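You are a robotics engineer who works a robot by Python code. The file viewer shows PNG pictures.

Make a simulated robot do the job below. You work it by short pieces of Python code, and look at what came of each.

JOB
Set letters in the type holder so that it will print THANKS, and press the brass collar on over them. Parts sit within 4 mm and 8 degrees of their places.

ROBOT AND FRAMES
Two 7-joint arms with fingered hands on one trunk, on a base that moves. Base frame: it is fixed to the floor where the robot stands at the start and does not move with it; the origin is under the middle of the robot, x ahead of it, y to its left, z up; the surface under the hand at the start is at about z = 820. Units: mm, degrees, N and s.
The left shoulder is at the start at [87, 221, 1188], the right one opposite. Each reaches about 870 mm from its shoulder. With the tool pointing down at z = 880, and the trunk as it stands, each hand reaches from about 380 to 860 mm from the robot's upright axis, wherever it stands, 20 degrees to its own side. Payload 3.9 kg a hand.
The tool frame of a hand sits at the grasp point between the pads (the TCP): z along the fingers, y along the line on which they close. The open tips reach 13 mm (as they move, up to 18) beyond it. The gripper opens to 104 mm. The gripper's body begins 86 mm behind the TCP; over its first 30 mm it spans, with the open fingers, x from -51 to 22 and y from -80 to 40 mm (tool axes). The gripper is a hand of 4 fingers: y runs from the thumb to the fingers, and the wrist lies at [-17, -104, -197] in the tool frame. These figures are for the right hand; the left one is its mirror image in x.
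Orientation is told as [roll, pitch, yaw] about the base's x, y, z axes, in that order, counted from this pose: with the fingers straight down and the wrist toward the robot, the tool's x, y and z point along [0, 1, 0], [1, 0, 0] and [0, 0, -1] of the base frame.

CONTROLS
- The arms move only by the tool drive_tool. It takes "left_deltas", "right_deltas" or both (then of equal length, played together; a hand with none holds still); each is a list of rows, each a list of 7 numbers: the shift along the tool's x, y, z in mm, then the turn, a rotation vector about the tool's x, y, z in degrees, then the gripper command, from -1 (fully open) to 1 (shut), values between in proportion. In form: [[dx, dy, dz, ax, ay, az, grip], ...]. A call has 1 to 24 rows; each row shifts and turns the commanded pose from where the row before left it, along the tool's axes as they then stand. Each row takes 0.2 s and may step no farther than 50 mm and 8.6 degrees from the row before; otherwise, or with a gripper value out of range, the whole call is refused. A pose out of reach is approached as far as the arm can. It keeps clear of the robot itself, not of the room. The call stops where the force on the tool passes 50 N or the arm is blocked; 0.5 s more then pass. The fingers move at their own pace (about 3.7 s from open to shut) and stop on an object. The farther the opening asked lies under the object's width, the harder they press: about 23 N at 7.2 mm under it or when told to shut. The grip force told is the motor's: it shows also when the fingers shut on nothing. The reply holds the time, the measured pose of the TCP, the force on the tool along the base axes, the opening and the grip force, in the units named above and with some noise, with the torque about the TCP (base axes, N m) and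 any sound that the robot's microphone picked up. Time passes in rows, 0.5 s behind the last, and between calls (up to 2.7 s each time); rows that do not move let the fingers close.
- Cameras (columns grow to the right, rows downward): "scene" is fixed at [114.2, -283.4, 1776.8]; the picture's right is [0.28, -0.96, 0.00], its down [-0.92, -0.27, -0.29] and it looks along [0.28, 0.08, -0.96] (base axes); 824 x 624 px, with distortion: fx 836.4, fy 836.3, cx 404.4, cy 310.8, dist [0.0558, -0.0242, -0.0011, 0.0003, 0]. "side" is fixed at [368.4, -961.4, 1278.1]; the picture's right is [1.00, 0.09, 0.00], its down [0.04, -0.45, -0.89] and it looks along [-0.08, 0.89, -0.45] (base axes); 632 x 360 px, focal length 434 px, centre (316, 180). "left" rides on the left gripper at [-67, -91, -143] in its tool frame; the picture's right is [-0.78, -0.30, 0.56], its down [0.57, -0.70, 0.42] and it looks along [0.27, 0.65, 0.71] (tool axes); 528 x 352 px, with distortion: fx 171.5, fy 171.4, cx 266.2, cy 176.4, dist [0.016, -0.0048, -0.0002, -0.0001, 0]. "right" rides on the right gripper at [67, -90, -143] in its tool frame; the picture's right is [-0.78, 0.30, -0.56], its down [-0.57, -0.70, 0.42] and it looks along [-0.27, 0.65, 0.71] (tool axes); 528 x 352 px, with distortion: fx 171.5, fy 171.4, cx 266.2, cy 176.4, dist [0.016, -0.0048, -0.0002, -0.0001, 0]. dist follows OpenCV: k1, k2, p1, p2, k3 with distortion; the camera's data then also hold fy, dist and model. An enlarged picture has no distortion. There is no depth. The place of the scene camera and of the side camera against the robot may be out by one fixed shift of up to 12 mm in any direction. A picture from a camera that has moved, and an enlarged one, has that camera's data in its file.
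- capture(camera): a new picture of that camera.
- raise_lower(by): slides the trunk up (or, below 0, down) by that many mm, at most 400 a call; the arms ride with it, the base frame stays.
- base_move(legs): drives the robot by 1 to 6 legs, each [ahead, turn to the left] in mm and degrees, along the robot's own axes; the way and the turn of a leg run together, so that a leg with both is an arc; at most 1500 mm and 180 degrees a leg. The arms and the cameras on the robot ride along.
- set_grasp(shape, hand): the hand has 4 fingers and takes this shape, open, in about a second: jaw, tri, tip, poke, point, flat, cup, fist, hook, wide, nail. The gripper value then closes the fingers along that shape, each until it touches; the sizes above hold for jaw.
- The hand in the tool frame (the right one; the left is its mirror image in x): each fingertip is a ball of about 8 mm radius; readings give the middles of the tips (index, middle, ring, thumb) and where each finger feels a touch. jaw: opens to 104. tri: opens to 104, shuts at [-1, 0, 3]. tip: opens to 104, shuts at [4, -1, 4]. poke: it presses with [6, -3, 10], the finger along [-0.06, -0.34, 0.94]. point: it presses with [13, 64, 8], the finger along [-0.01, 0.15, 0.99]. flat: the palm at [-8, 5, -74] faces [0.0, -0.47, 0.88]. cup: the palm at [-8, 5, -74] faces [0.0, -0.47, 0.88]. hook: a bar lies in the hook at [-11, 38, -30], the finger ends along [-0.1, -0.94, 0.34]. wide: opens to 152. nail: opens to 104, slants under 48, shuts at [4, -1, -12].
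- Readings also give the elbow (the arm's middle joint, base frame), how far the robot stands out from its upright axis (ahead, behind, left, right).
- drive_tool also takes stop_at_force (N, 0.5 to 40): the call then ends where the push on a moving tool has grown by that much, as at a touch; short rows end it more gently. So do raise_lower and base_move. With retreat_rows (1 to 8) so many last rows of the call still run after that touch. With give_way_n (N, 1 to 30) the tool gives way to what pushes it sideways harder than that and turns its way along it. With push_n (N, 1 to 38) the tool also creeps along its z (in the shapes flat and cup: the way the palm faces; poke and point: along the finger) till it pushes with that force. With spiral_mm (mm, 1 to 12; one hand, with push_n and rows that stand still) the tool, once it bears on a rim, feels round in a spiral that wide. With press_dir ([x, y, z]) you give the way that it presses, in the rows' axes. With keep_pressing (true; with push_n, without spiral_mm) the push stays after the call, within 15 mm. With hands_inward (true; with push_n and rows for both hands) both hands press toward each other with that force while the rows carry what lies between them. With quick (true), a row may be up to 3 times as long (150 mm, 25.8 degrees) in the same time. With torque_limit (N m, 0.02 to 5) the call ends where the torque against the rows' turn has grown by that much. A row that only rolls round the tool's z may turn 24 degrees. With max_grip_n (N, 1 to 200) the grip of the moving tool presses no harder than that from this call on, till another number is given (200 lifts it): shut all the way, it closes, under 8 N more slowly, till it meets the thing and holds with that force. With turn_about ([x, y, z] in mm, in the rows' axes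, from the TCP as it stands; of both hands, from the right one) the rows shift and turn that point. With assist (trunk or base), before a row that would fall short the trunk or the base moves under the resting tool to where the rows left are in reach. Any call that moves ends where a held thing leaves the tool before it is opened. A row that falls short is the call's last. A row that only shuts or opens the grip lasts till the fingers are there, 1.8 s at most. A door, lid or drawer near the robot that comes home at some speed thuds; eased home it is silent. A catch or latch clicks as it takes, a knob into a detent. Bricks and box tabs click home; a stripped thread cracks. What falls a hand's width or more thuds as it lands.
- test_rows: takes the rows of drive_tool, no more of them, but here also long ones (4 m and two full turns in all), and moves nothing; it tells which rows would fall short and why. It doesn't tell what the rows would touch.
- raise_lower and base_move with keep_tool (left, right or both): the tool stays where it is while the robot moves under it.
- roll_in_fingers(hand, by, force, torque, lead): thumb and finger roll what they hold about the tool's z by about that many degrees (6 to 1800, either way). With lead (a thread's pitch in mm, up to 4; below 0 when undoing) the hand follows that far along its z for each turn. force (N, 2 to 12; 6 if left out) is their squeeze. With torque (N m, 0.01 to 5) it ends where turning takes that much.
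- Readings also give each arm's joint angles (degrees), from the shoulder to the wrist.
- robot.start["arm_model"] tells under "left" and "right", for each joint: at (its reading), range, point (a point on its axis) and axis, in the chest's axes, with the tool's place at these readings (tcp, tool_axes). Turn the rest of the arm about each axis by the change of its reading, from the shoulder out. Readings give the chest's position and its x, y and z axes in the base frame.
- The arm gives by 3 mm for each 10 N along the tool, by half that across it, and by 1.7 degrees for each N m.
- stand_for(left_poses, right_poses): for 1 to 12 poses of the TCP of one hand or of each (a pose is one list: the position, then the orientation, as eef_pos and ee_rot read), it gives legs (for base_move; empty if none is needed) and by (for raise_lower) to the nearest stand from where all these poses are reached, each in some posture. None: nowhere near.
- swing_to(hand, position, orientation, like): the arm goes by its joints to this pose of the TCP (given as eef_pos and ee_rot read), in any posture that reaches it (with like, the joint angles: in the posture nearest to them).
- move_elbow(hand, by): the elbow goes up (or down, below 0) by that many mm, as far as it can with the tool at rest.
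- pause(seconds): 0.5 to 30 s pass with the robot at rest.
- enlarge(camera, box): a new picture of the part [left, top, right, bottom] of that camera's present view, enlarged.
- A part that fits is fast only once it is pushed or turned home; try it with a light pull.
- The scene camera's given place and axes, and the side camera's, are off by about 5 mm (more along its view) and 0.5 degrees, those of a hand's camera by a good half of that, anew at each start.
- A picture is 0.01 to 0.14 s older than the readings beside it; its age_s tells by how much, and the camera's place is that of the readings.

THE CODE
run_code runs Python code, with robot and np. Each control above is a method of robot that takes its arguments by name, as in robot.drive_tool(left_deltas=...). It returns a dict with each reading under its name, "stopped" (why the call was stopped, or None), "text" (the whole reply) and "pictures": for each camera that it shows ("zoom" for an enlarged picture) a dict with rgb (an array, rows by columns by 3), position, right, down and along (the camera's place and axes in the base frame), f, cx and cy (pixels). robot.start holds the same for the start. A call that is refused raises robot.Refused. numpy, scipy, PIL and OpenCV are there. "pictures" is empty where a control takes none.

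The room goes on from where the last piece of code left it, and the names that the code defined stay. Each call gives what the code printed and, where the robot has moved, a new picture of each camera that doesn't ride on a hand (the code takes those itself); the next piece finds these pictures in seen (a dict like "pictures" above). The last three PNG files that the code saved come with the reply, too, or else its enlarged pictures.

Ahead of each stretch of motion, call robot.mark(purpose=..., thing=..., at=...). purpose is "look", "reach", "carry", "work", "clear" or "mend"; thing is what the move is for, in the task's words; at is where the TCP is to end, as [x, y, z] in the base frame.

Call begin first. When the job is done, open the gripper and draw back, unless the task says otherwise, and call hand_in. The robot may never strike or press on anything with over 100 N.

Request:
begin()

```text
The code runs in /workdir/runs/start0.
clock: 0.0
left_eef_pos: [576.7, -89.0, 1088.9]
left_ee_rot: [0.0, -0.1, 0.0]
left_contact_force: [0.4, -0.6, -0.5]
left_wrist_torque: [0.0, -0.01, -0.02]
left_width: 104.1
left_finger_force: 0.1
left_shape: jaw
left_fingertips: [[-11.8, 59.2, 2.9], [11.1, 59.6, 3.8], [34.9, 59.9, -0.4], [0.0, -60.0, 1.2]]
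left_joint angles: [56.9, -14.3, -24.4, 88.0, -7.8, -111.5, 40.8]
left_elbow: [301.0, 97.2, 1035.9]
right_eef_pos: [346.1, -511.9, 1148.7]
right_ee_rot: [0.0, 0.0, 0.0]
right_contact_force: [0.5, 0.0, -0.5]
right_wrist_torque: [-0.02, -0.01, -0.03]
right_width: 103.8
right_finger_force: 0.0
right_shape: jaw
right_fingertips: [[11.7, 59.0, 3.1], [-11.1, 59.5, 3.6], [-34.5, 58.7, 0.4], [-0.4, -59.7, 0.4]]
right_joint angles: [-12.9, 60.5, 62.7, 127.0, 82.8, -108.1, 8.7]
right_elbow: [36.1, -488.8, 1061.3]
trunk travel left (down, up): [-632.0, 308.0]
robot x, y, heading: [-2.4, -0.8, -0.1]
stands out: [655.0, 235.0, 302.0, 567.0]
chest position: [0.3, -0.4, 1177.7]
chest axes: [[1.0, 0.0, -0.0001], [0.0, 1.0, 0.0002], [0.0001, -0.0002, 1.0]]
at 0 s; pictures: scene, side
```

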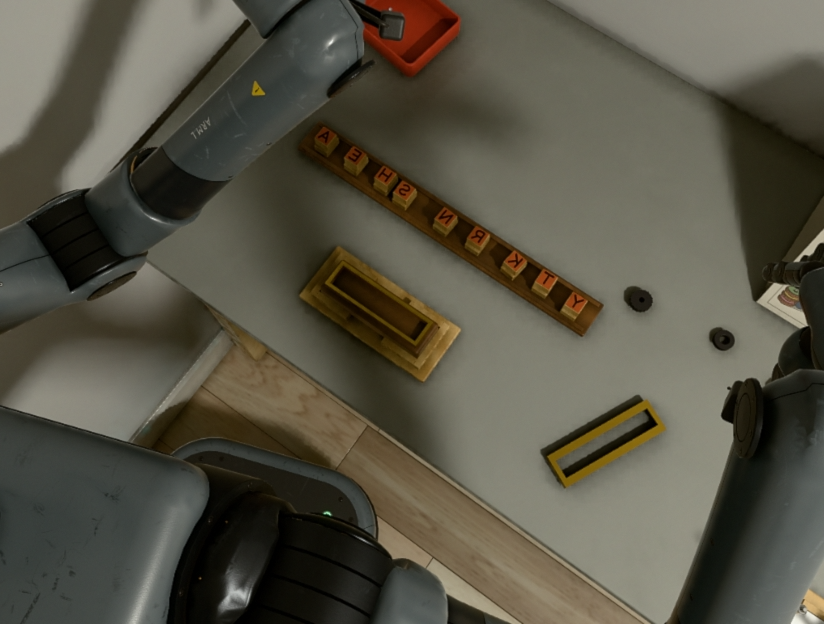

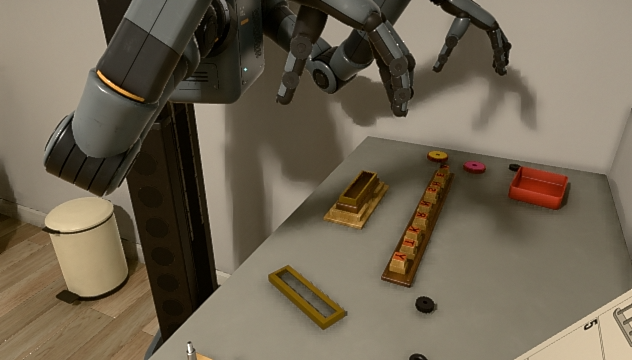

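```python
from PIL import Image
import cv2
def sv(p,n): Image.fromarray(np.asarray(p['rgb']).astype(np.uint8)).save(n)
print(robot.start.keys())
for k,v in robot.start['pictures'].items(): print(k,{a:b for a,b in v.items() if a!='rgb'})
Z={}
for n,b in dict(h=[290,230,470,390],l1=[290,110,470,250],l2=[420,195,610,345]).items():
    r=robot.enlarge(camera='scene',box=b); Z[n]=r['pictures']['zoom']; sv(Z[n],n+'.png'); print({a:b for a,b in Z[n].items() if a!='rgb'},Z[n]['rgb'].shape)
print(robot.start['arm_model'])
```

```text
dict_keys(['stopped', 'text', 'clock', 'left_eef_pos', 'left_ee_rot', 'left_contact_force', 'left_wrist_torque', 'left_width', 'left_finger_force', 'left_shape', 'left_fingertips', 'left_joint angles', 'left_elbow', 'right_eef_pos', 'right_ee_rot', 'right_contact_force', 'right_wrist_torque', 'right_width', 'right_finger_force', 'right_shape', 'right_fingertips', 'right_joint angles', 'right_elbow', 'trunk travel left (down, up)', 'robot x, y, heading', 'stands out', 'chest position', 'chest axes', 'pictures', 'arm_model'])
scene {'position': array([ 114.2, -283.4, 1776.8]), 'right': array([ 0.2789, -0.9603,  0.    ]), 'down': array([-0.919, -0.267, -0.29 ]), 'along': array([ 0.2785,  0.0809, -0.957 ]), 'f': 836.4, 'cx': 404.4, 'cy': 310.8, 'fy': 836.3, 'dist': array([ 0.0558, -0.0242, -0.0011,  0.0003,  0.    ]), 'model': 'radial', 'age_s': 0.055}
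right {'position': array([ 256.1, -444. , 1290.7]), 'right': array([ 0.2969, -0.7756,  0.557 ]), 'down': array([-0.7027, -0.5725, -0.4226]), 'along': array([ 0.6466, -0.266 , -0.7149]), 'f': 171.5, 'cx': 266.2, 'cy': 176.4, 'fy': 171.4, 'dist': array([ 0.016 , -0.0048, -0.0002, -0.0001,  0.    ]), 'model': 'radial', 'age_s': 0.047}
left {'position': array([ 487.8, -156.5, 1233. ]), 'right': array([-0.2967, -0.7755, -0.5572]), 'down': array([-0.702 ,  0.5726, -0.4233]), 'along': array([ 0.6475,  0.2655, -0.7143]), 'f': 171.5, 'cx': 266.2, 'cy': 176.4, 'fy': 171.4, 'dist': array([ 0.016 , -0.0048, -0.0002, -0.0001,  0.    ]), 'model': 'radial', 'age_s': 0.033}
side {'position': array([ 368.4, -961.4, 1278.1]), 'right': array([0.9955, 0.0943, 0.    ]), 'down': array([ 0.0427, -0.4515, -0.8912]), 'along': array([-0.084 ,  0.8873, -0.4535]), 'f': 433.7, 'cx': 316.0, 'cy': 180.0, 'age_s': 0.035}
{'position': array([ 114.2, -283.4, 1776.8]), 'right': array([ 0.2789, -0.9603,  0.    ]), 'down': array([-0.919, -0.267, -0.29 ]), 'along': array([ 0.2785,  0.0809, -0.957 ]), 'f': 3272.4, 'cx': 507.2, 'cy': 315.9, 'age_s': 0.055} (626, 824, 3)
{'position': array([ 114.2, -283.4, 1776.8]), 'right': array([ 0.2789, -0.9603,  0.    ]), 'down': array([-0.919, -0.267, -0.29 ]), 'along': array([ 0.2785,  0.0809, -0.957 ]), 'f': 3758.1, 'cx': 521.3, 'cy': 898.8, 'age_s': 0.055} (626, 824, 3)
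{'position': array([ 114.2, -283.4, 1776.8]), 'right': array([ 0.2789, -0.9603,  0.    ]), 'down': array([-0.919, -0.267, -0.29 ]), 'along': array([ 0.2785,  0.0809, -0.957 ]), 'f': 3492.8, 'cx': -48.5, 'cy': 482.9, 'age_s': 0.055} (626, 824, 3)
{'left': {'at': [56.91, -14.26, -24.35, 87.99, -7.8, -111.47, 40.84], 'range': [[-66.0, 170.0], [-23.0, 147.0], [-147.0, 147.0], [2.0, 144.0], [-164.0, 164.0], [-115.0, 115.0], [-172.0, 172.0]], 'point': [[69.8, 153.8, 0.0], [87.0, 220.6, 8.9], [149.0, 189.2, -43.0], [303.2, 98.4, -142.3], [361.4, 21.9, -82.8], [472.8, -72.5, 107.4], [505.9, -72.5, 63.5]], 'axis': [[0.0, -0.9554, -0.2953], [0.5459, -0.2474, 0.8005], [-0.7148, 0.361, 0.599], [-0.6234, -0.7171, -0.3117], [-0.3419, 0.6085, -0.7161], [-0.5222, -0.7566, -0.3935], [-0.6019, 0.0, 0.7986]], 'slides': [False, False, False, False, False, False, False], 'tcp': [577.3, -89.3, -89.1], 'tool_axes': [[-0.0001, 1.0, -0.0001], [1.0, 0.0001, 0.0001], [0.0001, -0.0001, -1.0]]}, 'right': {'at': [-12.93, 60.52, 62.73, 127.0, 82.81, -108.14, 8.65], 'range': [[-66.0, 170.0], [-23.0, 147.0], [-147.0, 147.0], [2.0, 144.0], [-164.0, 164.0], [-115.0, 115.0], [-172.0, 172.0]], 'point': [[69.8, -153.3, 0.1], [65.2, -222.6, 0.6], [51.1, -297.7, -40.5], [35.6, -486.9, -116.9], [103.6, -500.3, -27.5], [241.5, -527.8, 166.7], [274.6, -527.9, 122.7]], 'axis': [[0.0, -0.9553, 0.2957], [-0.9747, 0.0662, 0.2135], [-0.1627, -0.8652, -0.4744], [-0.7961, -0.1689, 0.5811], [0.5634, 0.1436, 0.8136], [0.1195, -0.9886, 0.0917], [0.6015, -0.0014, -0.7988]], 'slides': [False, False, False, False, False, False, False], 'tcp': [345.9, -511.4, -29.9], 'tool_axes': [[0.0007, 1.0, -0.0012], [1.0, -0.0007, -0.0003], [-0.0003, -0.0012, -1.0]]}}
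at 0 s; pictures: h.png, l1.png, l2.png
```

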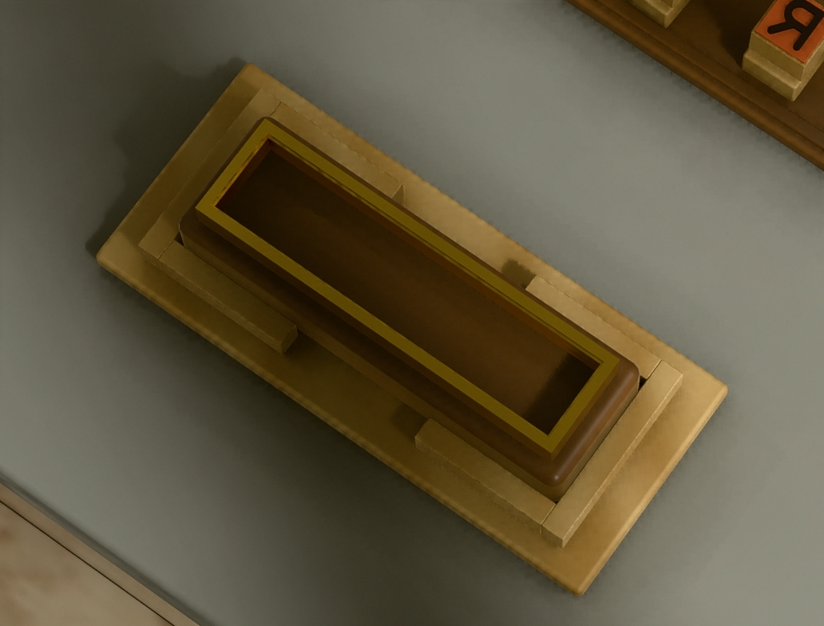

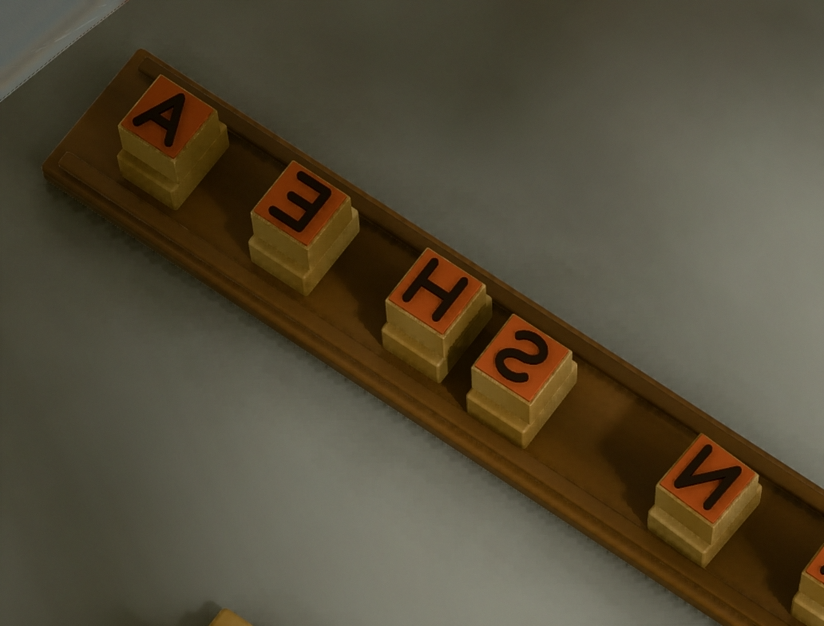

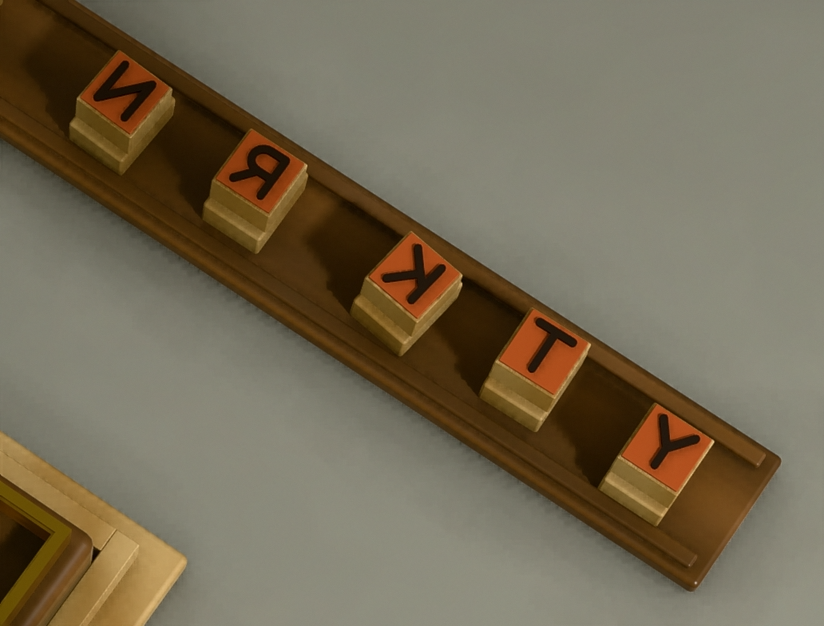

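```python
for n,(c,b) in dict(sh=('side',[310,160,410,235]),sl=('side',[365,205,465,290]),c=('scene',[530,380,680,500])).items():
    r=robot.enlarge(camera=c,box=b); Z[n]=r['pictures']['zoom']; sv(Z[n],n+'.png'); print({a:b for a,b in Z[n].items() if a!='rgb'},Z[n]['rgb'].shape)
```

```text
{'position': array([ 368.4, -961.4, 1278.1]), 'right': array([0.9955, 0.0943, 0.    ]), 'down': array([ 0.0427, -0.4515, -0.8912]), 'along': array([-0.084 ,  0.8873, -0.4535]), 'f': 2081.8, 'cx': 104.8, 'cy': 96.0, 'age_s': 0.035} (360, 632, 3)
{'position': array([ 368.4, -961.4, 1278.1]), 'right': array([0.9955, 0.0943, 0.    ]), 'down': array([ 0.0427, -0.4515, -0.8912]), 'along': array([-0.084 ,  0.8873, -0.4535]), 'f': 1836.9, 'cx': -103.3, 'cy': -105.9, 'age_s': 0.035} (360, 632, 3)
{'position': array([ 114.2, -283.4, 1776.8]), 'right': array([ 0.2789, -0.9603,  0.    ]), 'down': array([-0.919, -0.267, -0.29 ]), 'along': array([ 0.2785,  0.0809, -0.957 ]), 'f': 4374.2, 'cx': -631.4, 'cy': -360.4, 'age_s': 0.055} (626, 824, 3)
at 0 s; pictures: sh.png, sl.png, c.png
```

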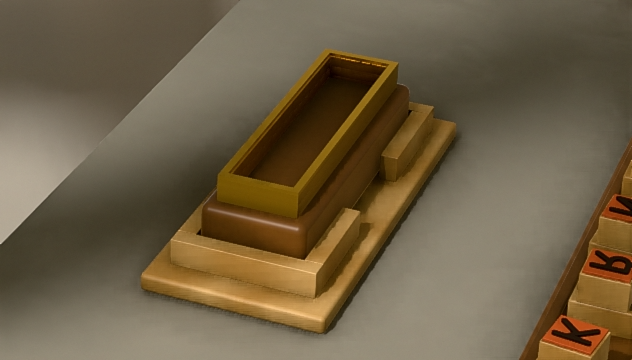

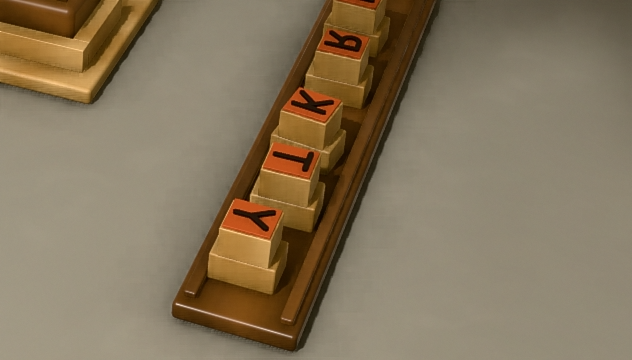

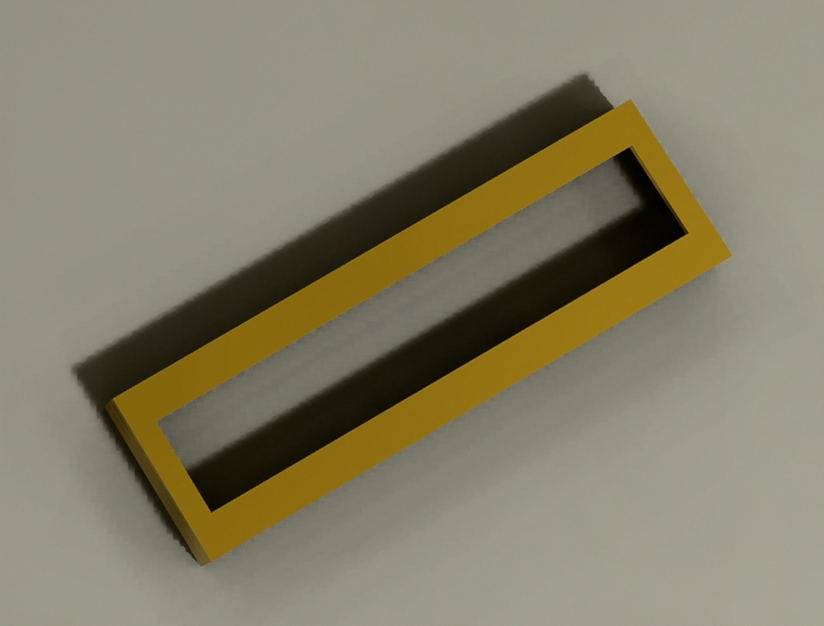

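```python
def ray(p,u,v):
    if 'dist' in p:
        K=np.array([[p['f'],0,p['cx']],[0,p.get('fy',p['f']),p['cy']],[0,0,1.]])
        x,y=cv2.undistortPoints(np.array([[[u,v]]],float),K,np.array(p['dist']))[0,0]
    else: x,y=(u-p['cx'])/p['f'],(v-p['cy'])/p['f']
    d=x*p['right']+y*p['down']+p['along']; return np.array(p['position'],float),d/np.linalg.norm(d)
def onz(p,u,v,z):
    o,d=ray(p,u,v); return o+d*(z-o[2])/d[2]
def tri(*obs):
    A=np.zeros((3,3));b=np.zeros(3);R=[ray(*o) for o in obs]
    for o,d in R:
        M=np.eye(3)-np.outer(d,d);A+=M;b+=M@o
    X=np.linalg.solve(A,b)
    return X,[np.linalg.norm(np.cross(X-o,d)) for o,d in R]
def proj(p,X):
    X=np.atleast_2d(X)-p['position']; c=np.c_[X@p['right'],X@p['down'],X@p['along']]
    if 'dist' in p:
        K=np.array([[p['f'],0,p['cx']],[0,p.get('fy',p['f']),p['cy']],[0,0,1.]])
        return cv2.projectPoints(c,np.zeros(3),np.zeros(3),K,np.array(p['dist']))[0][:,0]
    return c[:,:2]/c[:,2:]*p['f']+[p['cx'],p['cy']]
np.set_printoptions(precision=2,suppress=True)
for a,b in [((267,119),(327,48)),((196,207),(0,0)),((617,359),(297,192)),((553,452),(218,177))]:
    pass
for a,b in [((267,119),(398,62)),((196,207),(327,48)),((617,359),(297,192)),((553,452),(218,177)),((247,63),(457,123)),((727,385),(324,320)),((581,593),(141,275))]:
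    print(tri((Z['h'],*a),(Z['sh'],*b)))
for a,b in [((656,404),(284,210)),((713,441),(272,239)),((677,495),(220,229)),((620,457),(233,200))]:
    print(tri((Z['l2'],*a),(Z['sl'],*b)))
r=robot.enlarge(camera='side',box=[255,255,365,335]); Z['sc']=r['pictures']['zoom']; sv(Z['sc'],'sc.png')
for h in ['left','right']:
    Z[h+'0']=robot.capture(camera=h)['pictures'][h]; Image.fromarray(Z[h+'0']['rgb']).resize((1056,704),Image.BICUBIC).save(h+'.png')
```

```text
(array([ 418.03, -121.75,  871.48]), [np.float64(1.830083457270177), np.float64(1.8300834572701765)])
(array([ 386.42, -109.91,  871.24]), [np.float64(2.052382278340307), np.float64(2.052382278340416)])
(array([ 375.49, -240.62,  870.36]), [np.float64(1.1069905518058452), np.float64(1.1069905518058407)])
(array([ 343.81, -230.46,  869.87]), [np.float64(1.0662086455210016), np.float64(1.0662086455209057)])
(array([ 447.46, -103.29,  832.47]), [np.float64(2.370179075272212), np.float64(2.370179075272317)])
(array([ 387.96, -272.67,  831.81]), [np.float64(1.1293830691086415), np.float64(1.1293830691086542)])
(array([ 314.4 , -247.93,  832.8 ]), [np.float64(1.1454272175423754), np.float64(1.1454272175422986)])
(array([ 459.55, -386.63,  857.16]), [np.float64(1.2755733604170103), np.float64(1.275573360417053)])
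(array([ 453.62, -404.2 ,  856.64]), [np.float64(1.2686558011686269), np.float64(1.268655801168622)])
(array([ 435.51, -398.24,  855.55]), [np.float64(0.8056440743569879), np.float64(0.8056440743571097)])
(array([ 441.49, -380.62,  856.31]), [np.float64(0.7456048324976746), np.float64(0.7456048324974842)])
at 0 s; pictures: sc.png, left.png, right.png
```

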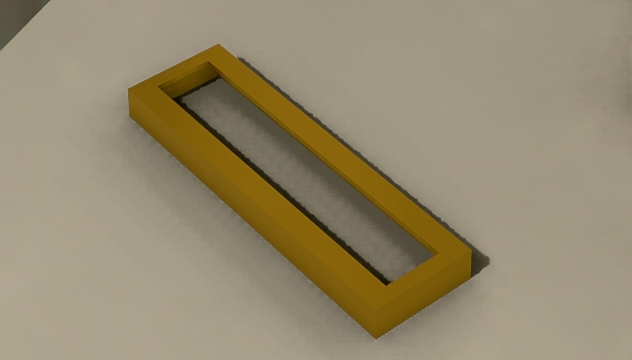

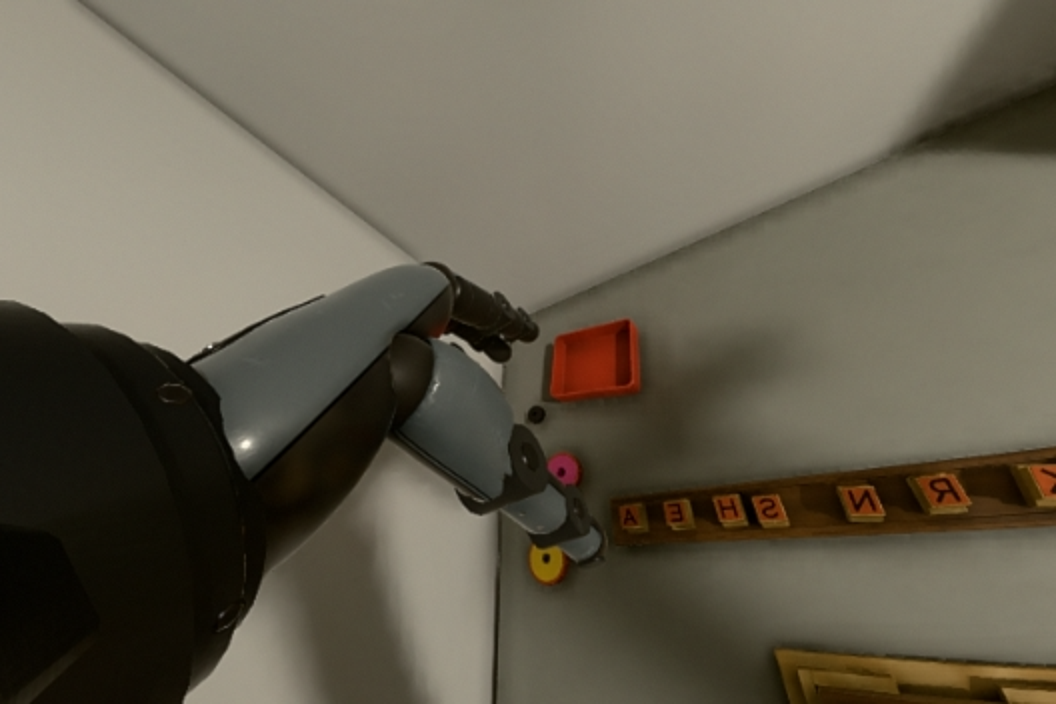

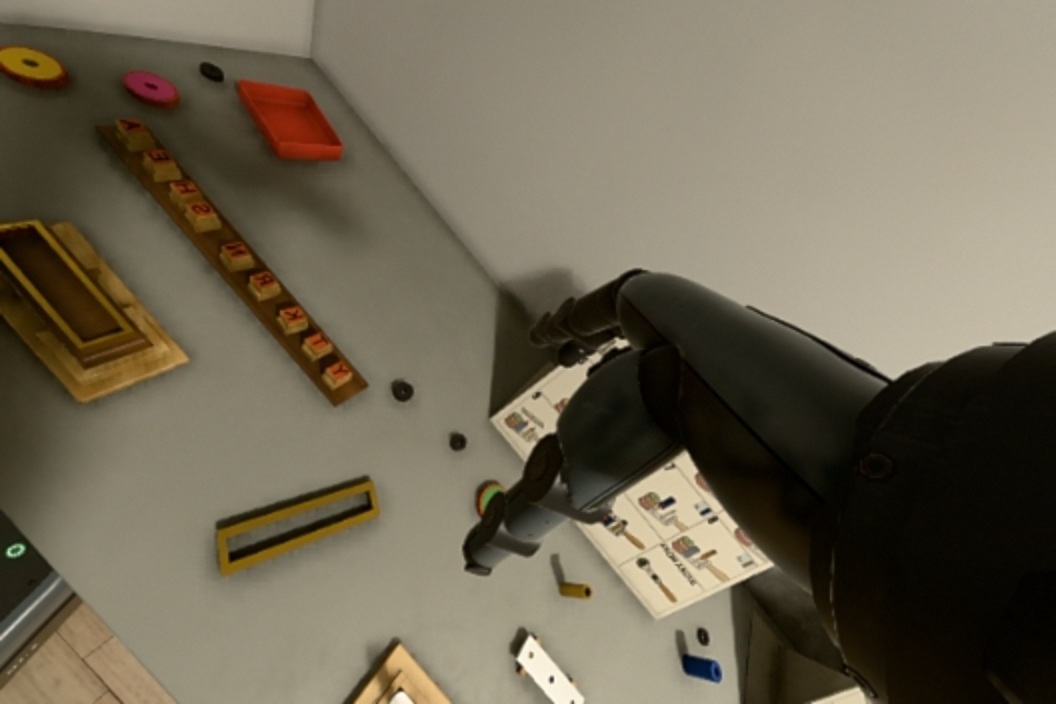

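```python
def zoom(n,c,b,save=True):
    r=robot.enlarge(camera=c,box=[int(round(x)) for x in b]); Z[n]=r['pictures']['zoom']
    if save: sv(Z[n],n+'.png')
    return Z[n]
zoom('sheet','right',[240,170,400,315]); zoom('rh','right',[0,100,110,205]); zoom('rc','right',[100,225,200,295])
print(Z['rh']['rgb'].shape)
```

```text
(354, 528, 3)
at 0 s; pictures: sheet.png, rh.png, rc.png
```

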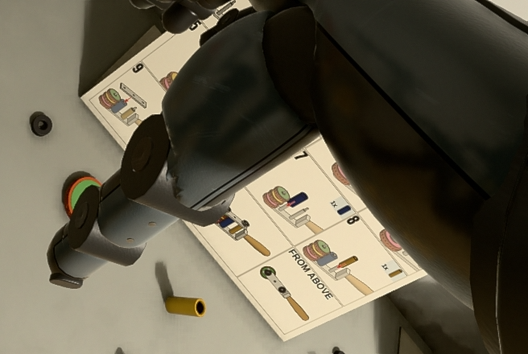

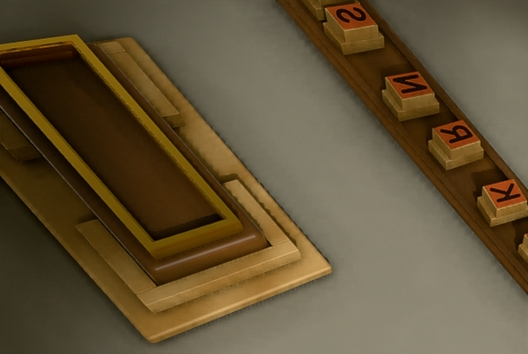

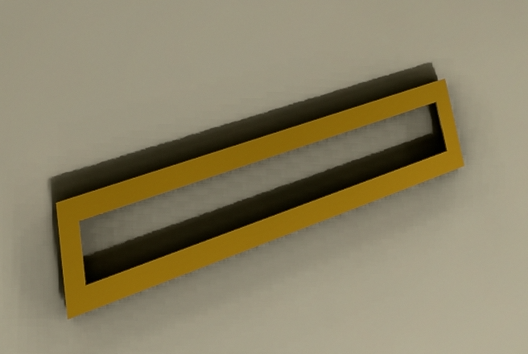

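```python
def up(n,box=None,s=2,g=0.7,name=None):
    im=Z[n]['rgb'].astype(float)/255
    if box: im=im[box[1]:box[3],box[0]:box[2]]
    im=(np.clip(im*1.3,0,1)**g*255).astype(np.uint8)
    Image.fromarray(im).resize((int(im.shape[1]*s),int(im.shape[0]*s)),Image.BICUBIC).save((name or n+'_u')+'.png')
zoom('h6','scene',[318,255,440,350],False); up('h6',s=1.5)
zoom('sh6','side',[328,168,388,212],False); up('sh6')
zoom('sl6','side',[385,238,425,280],False); up('sl6')
print(Z['h6']['f'],Z['sh6']['f'],Z['sl6']['f'])
```

```text
5512.4 3548.5 3717.4
at 0 s; pictures: h6_u.png, sh6_u.png, sl6_u.png
```

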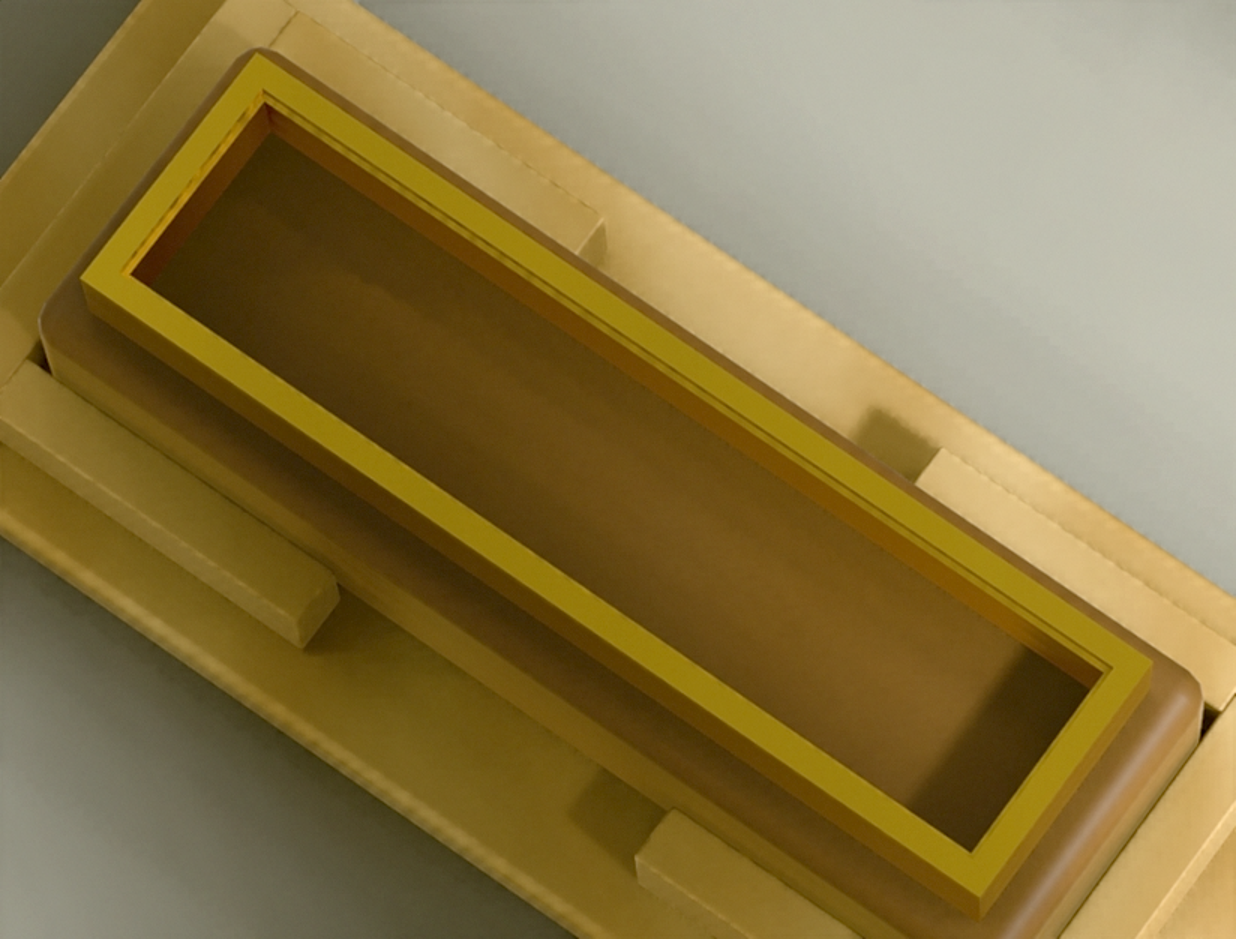

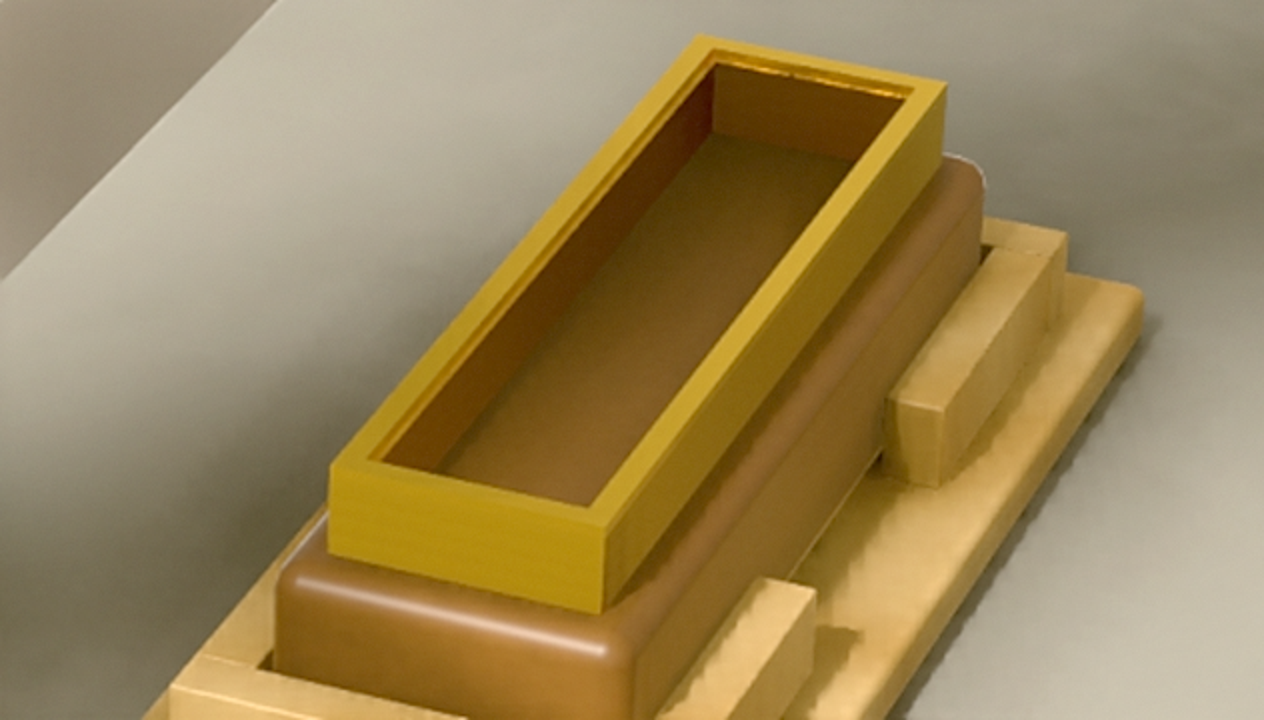

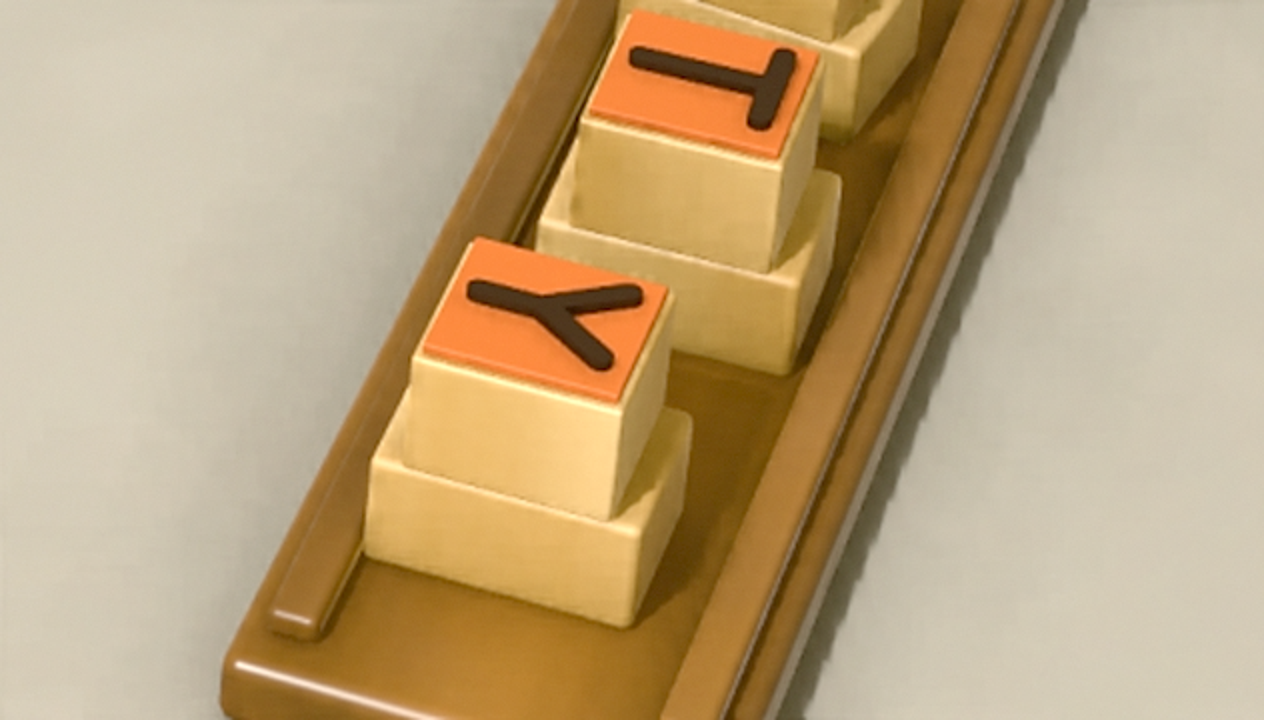

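```python
def px(u,v,s,b=(0,0)): return ((u+.5)/s-.5+b[0],(v+.5)/s-.5+b[1])
O=[];
for a,b in [((258,52),(947,83)),((82,278),(700,36)),((981,898),(331,464)),((1152,662),(605,527))]:
    X,e=tri((Z['h6'],*px(*a,1.5)),(Z['sh6'],*px(*b,2))); O.append(X); print(X,e)
def rect(P):
    P=np.array(P); return dict(c=P.mean(0),sides=np.array([np.linalg.norm(P[i]-P[(i+1)%4]) for i in range(4)]),ang=np.array([np.degrees(np.arctan2(*(P[i]-P[(i+1)%4])[1::-1]))-90*i for i in range(4)])%360)
print(rect(O))
print('outer',rect([onz(Z['h6'],*px(*a,1.5),871) for a in [(258,52),(82,278),(981,898),(1152,662)]]))
print('inner',rect([onz(Z['h6'],*px(*a,1.5),871) for a in [(263,90),(121,272),(975,854),(1114,668)]]))
print('inner side',rect([onz(Z['sh6'],*px(*a,2),872) for a in [(917,89),(713,51),(365,457),(589,507)]]))
print('inner side low',np.linalg.norm(onz(Z['sh6'],*px(907,100,2),871)-onz(Z['sh6'],*px(716,65,2),871)))
def vh(p,a,b,z):
    X=onz(p,*a,z); o,d=ray(p,*b); t=np.dot(X[:2]-o[:2],d[:2])/np.dot(d[:2],d[:2]); return X[2]-(o+t*d)[2]
print('rim h',vh(Z['sh6'],px(605,527,2),px(602,614,2),871),'depth',vh(Z['sh6'],px(716,65,2),px(713,132,2),870))
L=Z['sl6']
print('letter head',vh(L,px(622,404,2),px(612,519,2),855.5),vh(L,px(413,357,2),px(408,467,2),855.5),'foot',vh(L,px(638,533,2),px(630,628,2),843.5),vh(L,px(372,457,2),px(365,553,2),843.5))
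print('head',np.linalg.norm(onz(L,*px(622,404,2),855.5)-onz(L,*px(413,357,2),855.5)),np.linalg.norm(onz(L,*px(622,404,2),855.5)-onz(L,*px(675,291,2),855.5)))
print('foot',np.linalg.norm(onz(L,*px(638,533,2),843.5)-onz(L,*px(371,457,2),843.5)),np.linalg.norm(onz(L,*px(638,533,2),843.5)-onz(L,*px(693,413,2),843.5)))
C=[]
for a,b,c in [((632,99),(472,250),(445,79)),((732,255),(377,310),(463,165)),((212,561),(128,90),(68,318)),((114,399),(219,44),(57,203))]:
    print(tri((Z['c'],*a),(Z['sc'],*b)),tri((Z['c'],*a),(Z['rc'],*c)),tri((Z['rc'],*c),(Z['sc'],*b)))
print('collar',rect([onz(Z['c'],*a,837) for a in [(632,99),(114,399),(212,561),(732,255)]]))
print('collar in',rect([onz(Z['c'],*a,837) for a in [(632,146),(157,421),(211,512),(689,233)]]))
print('collar h',vh(Z['sc'],(377,310),(376,338),837),vh(Z['sc'],(128,90),(129,116),837))
zoom('a1','scene',[305,118,425,212],False); up('a1',s=1.5)
zoom('a2','scene',[425,200,565,305],False); up('a2',s=1.5)
zoom('sc6','side',[262,260,312,295],False); up('sc6')
```

```text
[ 418.36 -121.14  870.91] [np.float64(1.8288449777011424), np.float64(1.8288449777010496)]
[ 386.21 -109.86  870.86] [np.float64(1.9061688491459927), np.float64(1.9061688491459956)]
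[ 343.48 -230.16  870.82] [np.float64(1.342002039507078), np.float64(1.342002039507005)]
[ 375.79 -241.25  870.29] [np.float64(1.3432589298730437), np.float64(1.3432589298730881)]
{'c': array([ 380.96, -175.6 ,  870.72]), 'sides': array([ 34.07, 127.66,  34.16, 127.44]), 'ang': array([340.68, 340.45, 341.05, 340.48])}
outer {'c': array([ 379.22, -175.9 ,  871.  ]), 'sides': array([ 34.11, 127.35,  33.98, 127.26]), 'ang': array([340.82, 340.69, 340.97, 340.63])}
inner {'c': array([ 379.34, -175.91,  871.  ]), 'sides': array([ 27.47, 120.6 ,  27.08, 120.85]), 'ang': array([340.72, 340.97, 340.19, 340.78])}
inner side {'c': array([ 382.4, -176.9,  872. ]), 'sides': array([ 27.86, 121.3 ,  28.07, 121.86]), 'ang': array([341.35, 340.26, 340.21, 340.36])}
inner side low 25.992018209170148
rim h 11.652518645707232 depth 9.841912333890036
letter head 13.117257681205047 12.576545020983986 foot 10.953590588309908 11.189311070694202
head 19.340172487971888 18.8322639741151
foot 25.398602661257655 19.61333273610946
(array([ 364.77, -497.28,  835.8 ]), [np.float64(0.3747674348580528), np.float64(0.37476743485793046)]) (array([ 345.99, -484.94,  894.35]), [np.float64(2.9274682110913295), np.float64(2.927468211091366)]) (array([ 361.33, -492.11,  829.57]), [np.float64(3.894366843837032), np.float64(3.8943668438369)])
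(array([ 337.18, -524.84,  835.53]), [np.float64(0.2220108222438898), np.float64(0.22201082224397453)]) (array([ 316.97, -505.21,  915.59]), [np.float64(1.3601714763104895), np.float64(1.360171476310384)]) (array([ 333.38, -519.74,  829.27]), [np.float64(3.7054421848563246), np.float64(3.7054421848565635)])
(array([ 242.6 , -431.6 ,  836.26]), [np.float64(0.28206059341581263), np.float64(0.28206059341586004)]) (array([ 236.46, -426.64,  873.22]), [np.float64(1.148999909442226), np.float64(1.1489999094421877)]) (array([ 237.33, -424.95,  830.32]), [np.float64(3.886010667829611), np.float64(3.886010667829549)])
(array([ 270.15, -403.76,  836.53]), [np.float64(0.5737224776000702), np.float64(0.5737224776001595)]) (array([ 262.41, -400.67,  870.11]), [np.float64(1.9505422258198892), np.float64(1.9505422258197282)]) (array([ 265.32, -396.97,  830.58]), [np.float64(4.16326159791286), np.float64(4.163261597912772)])
collar {'c': array([ 303.11, -464.24,  837.  ]), 'sides': array([132.78,  38.9 , 132.46,  38.81]), 'ang': array([315.4 , 315.45, 315.44, 314.98])}
collar in {'c': array([ 303.07, -464.14,  837.  ]), 'sides': array([121.47,  21.76, 121.78,  21.76]), 'ang': array([315.32, 314.85, 315.32, 315.68])}
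collar h 11.50820360015291 11.499944841136085
at 0 s; pictures: a1_u.png, a2_u.png, sc6_u.png
```

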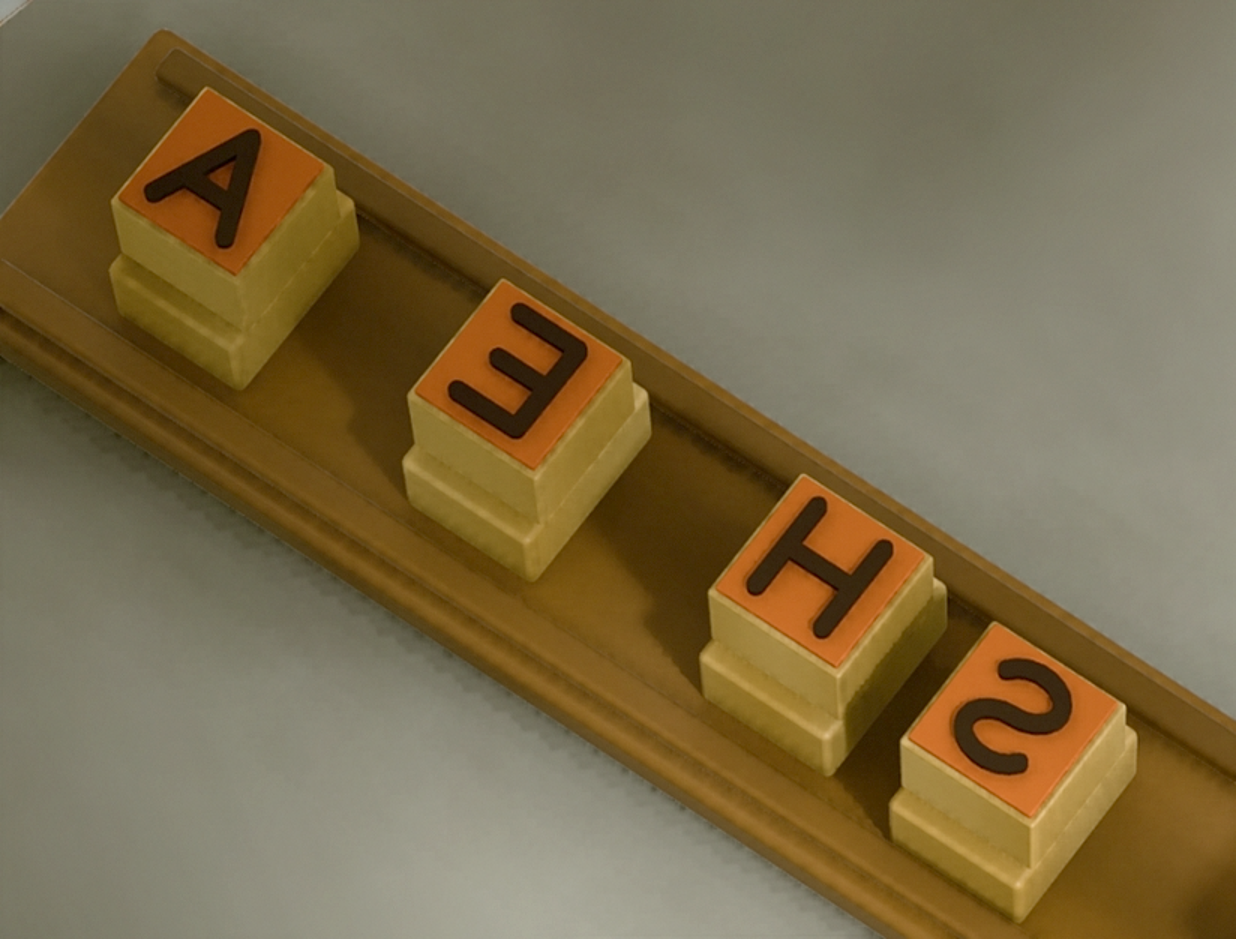

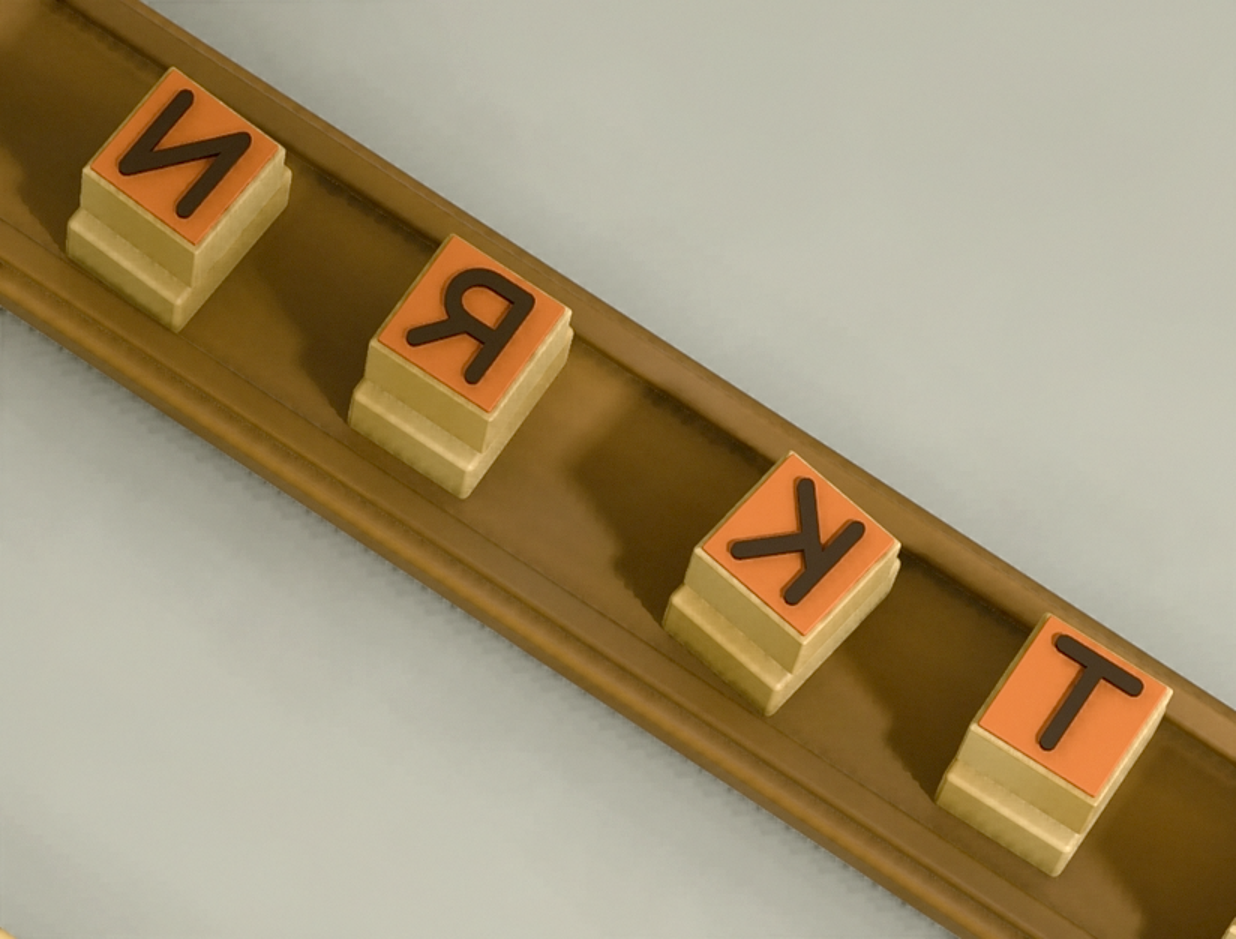

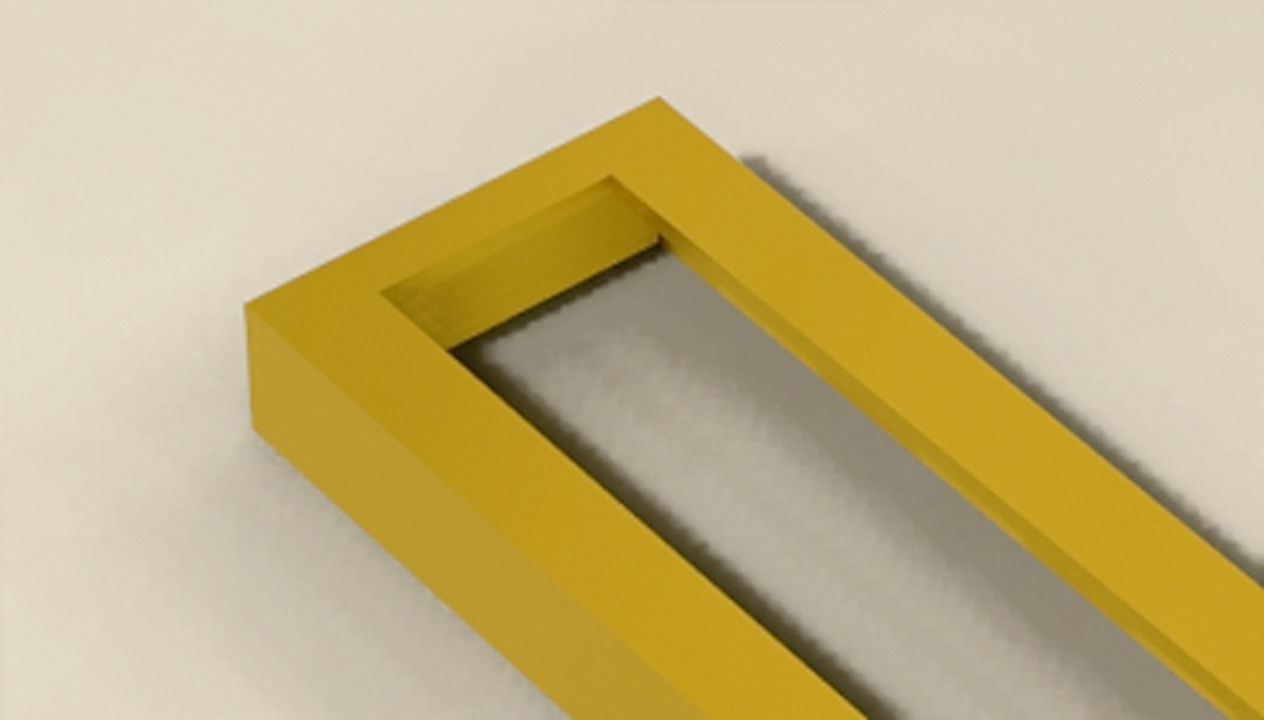

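```python
from scipy.spatial.transform import Rotation as Rot
R0=np.array([[0,1,0],[1,0,0],[0,0,-1.]])
def Rm(rpy): return Rot.from_euler('xyz',rpy,degrees=True).as_matrix()@R0
LP={'A':('a1',[(205,87),(111,201),(238,279),(333,167)]),'H':('a1',[(804,474),(708,593),(838,672),(933,557)]),'S':('a1',[(995,622),(901,741),(1032,820),(1126,705)]),
'N':('a2',[(172,67),(83,171),(195,251),(285,150)]),'K':('a2',[(791,451),(693,551),(803,642),(901,545)]),'T':('a2',[(1047,613),(971,726),(1095,801),(1173,690)])}
LS={}
for k,(n,P) in LP.items():
    r=rect([onz(Z[n],*px(*a,1.5),856) for a in P]); LS[k]=(r['c'],r['ang'].mean()-360); print(k,r,LS[k][1])
def delta(p0,Ra,p1,Rb,g):
    return [float(x) for x in list(Ra.T@(np.array(p1)-p0))+list(Rot.from_matrix(Ra.T@Rb).as_rotvec(degrees=True))+[g]]
S=robot.start
p0=np.array(S['left_eef_pos']);Ra=Rm(S['left_ee_rot'])
for k in 'TKAS':
    rows=[];p,R=p0,Ra
    for q,y in [(LS[k][0]+[0,0,60],LS[k][1]),(LS[k][0]+[0,0,-5],LS[k][1]),(LS[k][0]+[0,0,70],LS[k][1]),(np.array([363,-222,920]),-19.2),(np.array([363,-222,878]),-19.2),(np.array([395,-130,878]),-19.2)]:
        rows.append(delta(p,R,q,Rm([0,0,y]),0));p,R=q,Rm([0,0,y])
    print(k,robot.test_rows(left_deltas=rows)['text'])
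zoom('f1','side',[260,20,430,125],False); up('f1')
zoom('f2','side',[420,10,525,85],False); up('f2')
zoom('f3','left',[200,125,320,290],False); up('f3',s=2.5)
```

```text
A {'c': array([569.41, -50.41, 856.  ]), 'sides': array([19.11, 19.02, 18.91, 19.37]), 'ang': array([340.87, 342.37, 339.82, 341.74])} -18.800144073974366
H {'c': array([ 539.56, -135.73,  856.  ]), 'sides': array([19.51, 18.85, 18.96, 19.13]), 'ang': array([340.28, 342.67, 339.38, 340.98])} -19.172974150848347
S {'c': array([ 527.33, -163.46,  856.  ]), 'sides': array([19.25, 18.75, 18.77, 19.13]), 'ang': array([340.46, 342.9 , 339.27, 341.42])} -18.988684457069212
N {'c': array([ 507.24, -220.47,  856.  ]), 'sides': array([19.46, 18.86, 19.14, 19.32]), 'ang': array([337.46, 338.3 , 336.1 , 337.32])} -22.703823655249266
K {'c': array([ 476.4 , -313.12,  856.  ]), 'sides': array([19.55, 18.99, 19.16, 19.34]), 'ang': array([332.5 , 333.98, 331.43, 332.79])} -27.324914702673937
T {'c': array([ 464.7, -353.2,  856. ]), 'sides': array([19.06, 18.88, 18.92, 19.32]), 'ang': array([341.9 , 342.86, 340.54, 342.4 ])} -18.073300955504806
T left hand would fall short: row 1, 2, 3 (row 1: the arm would meet the robot's body; short by 34.0 mm and 2.0 degrees; another posture of the arm reaches the last pose; with assist the robot looks for a place from which the rows are in reach)
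left fingertips at the last pose, as now bent (base frame): [[447.0, -161.0, 876.0], [456.0, -140.0, 875.0], [464.0, -117.0, 879.0], [339.0, -110.0, 878.0]]
K every row is in reach
left fingertips at the last pose, as now bent (base frame): [[447.0, -161.0, 876.0], [456.0, -140.0, 875.0], [464.0, -117.0, 879.0], [339.0, -110.0, 879.0]]
A every row is in reach
left fingertips at the last pose, as now bent (base frame): [[447.0, -161.0, 876.0], [456.0, -140.0, 875.0], [464.0, -117.0, 879.0], [339.0, -111.0, 878.0]]
S every row is in reach
left fingertips at the last pose, as now bent (base frame): [[447.0, -161.0, 876.0], [456.0, -140.0, 875.0], [464.0, -117.0, 879.0], [339.0, -111.0, 878.0]]
at 0 s; pictures: scene, side, f1_u.png, f2_u.png, f3_u.png
```

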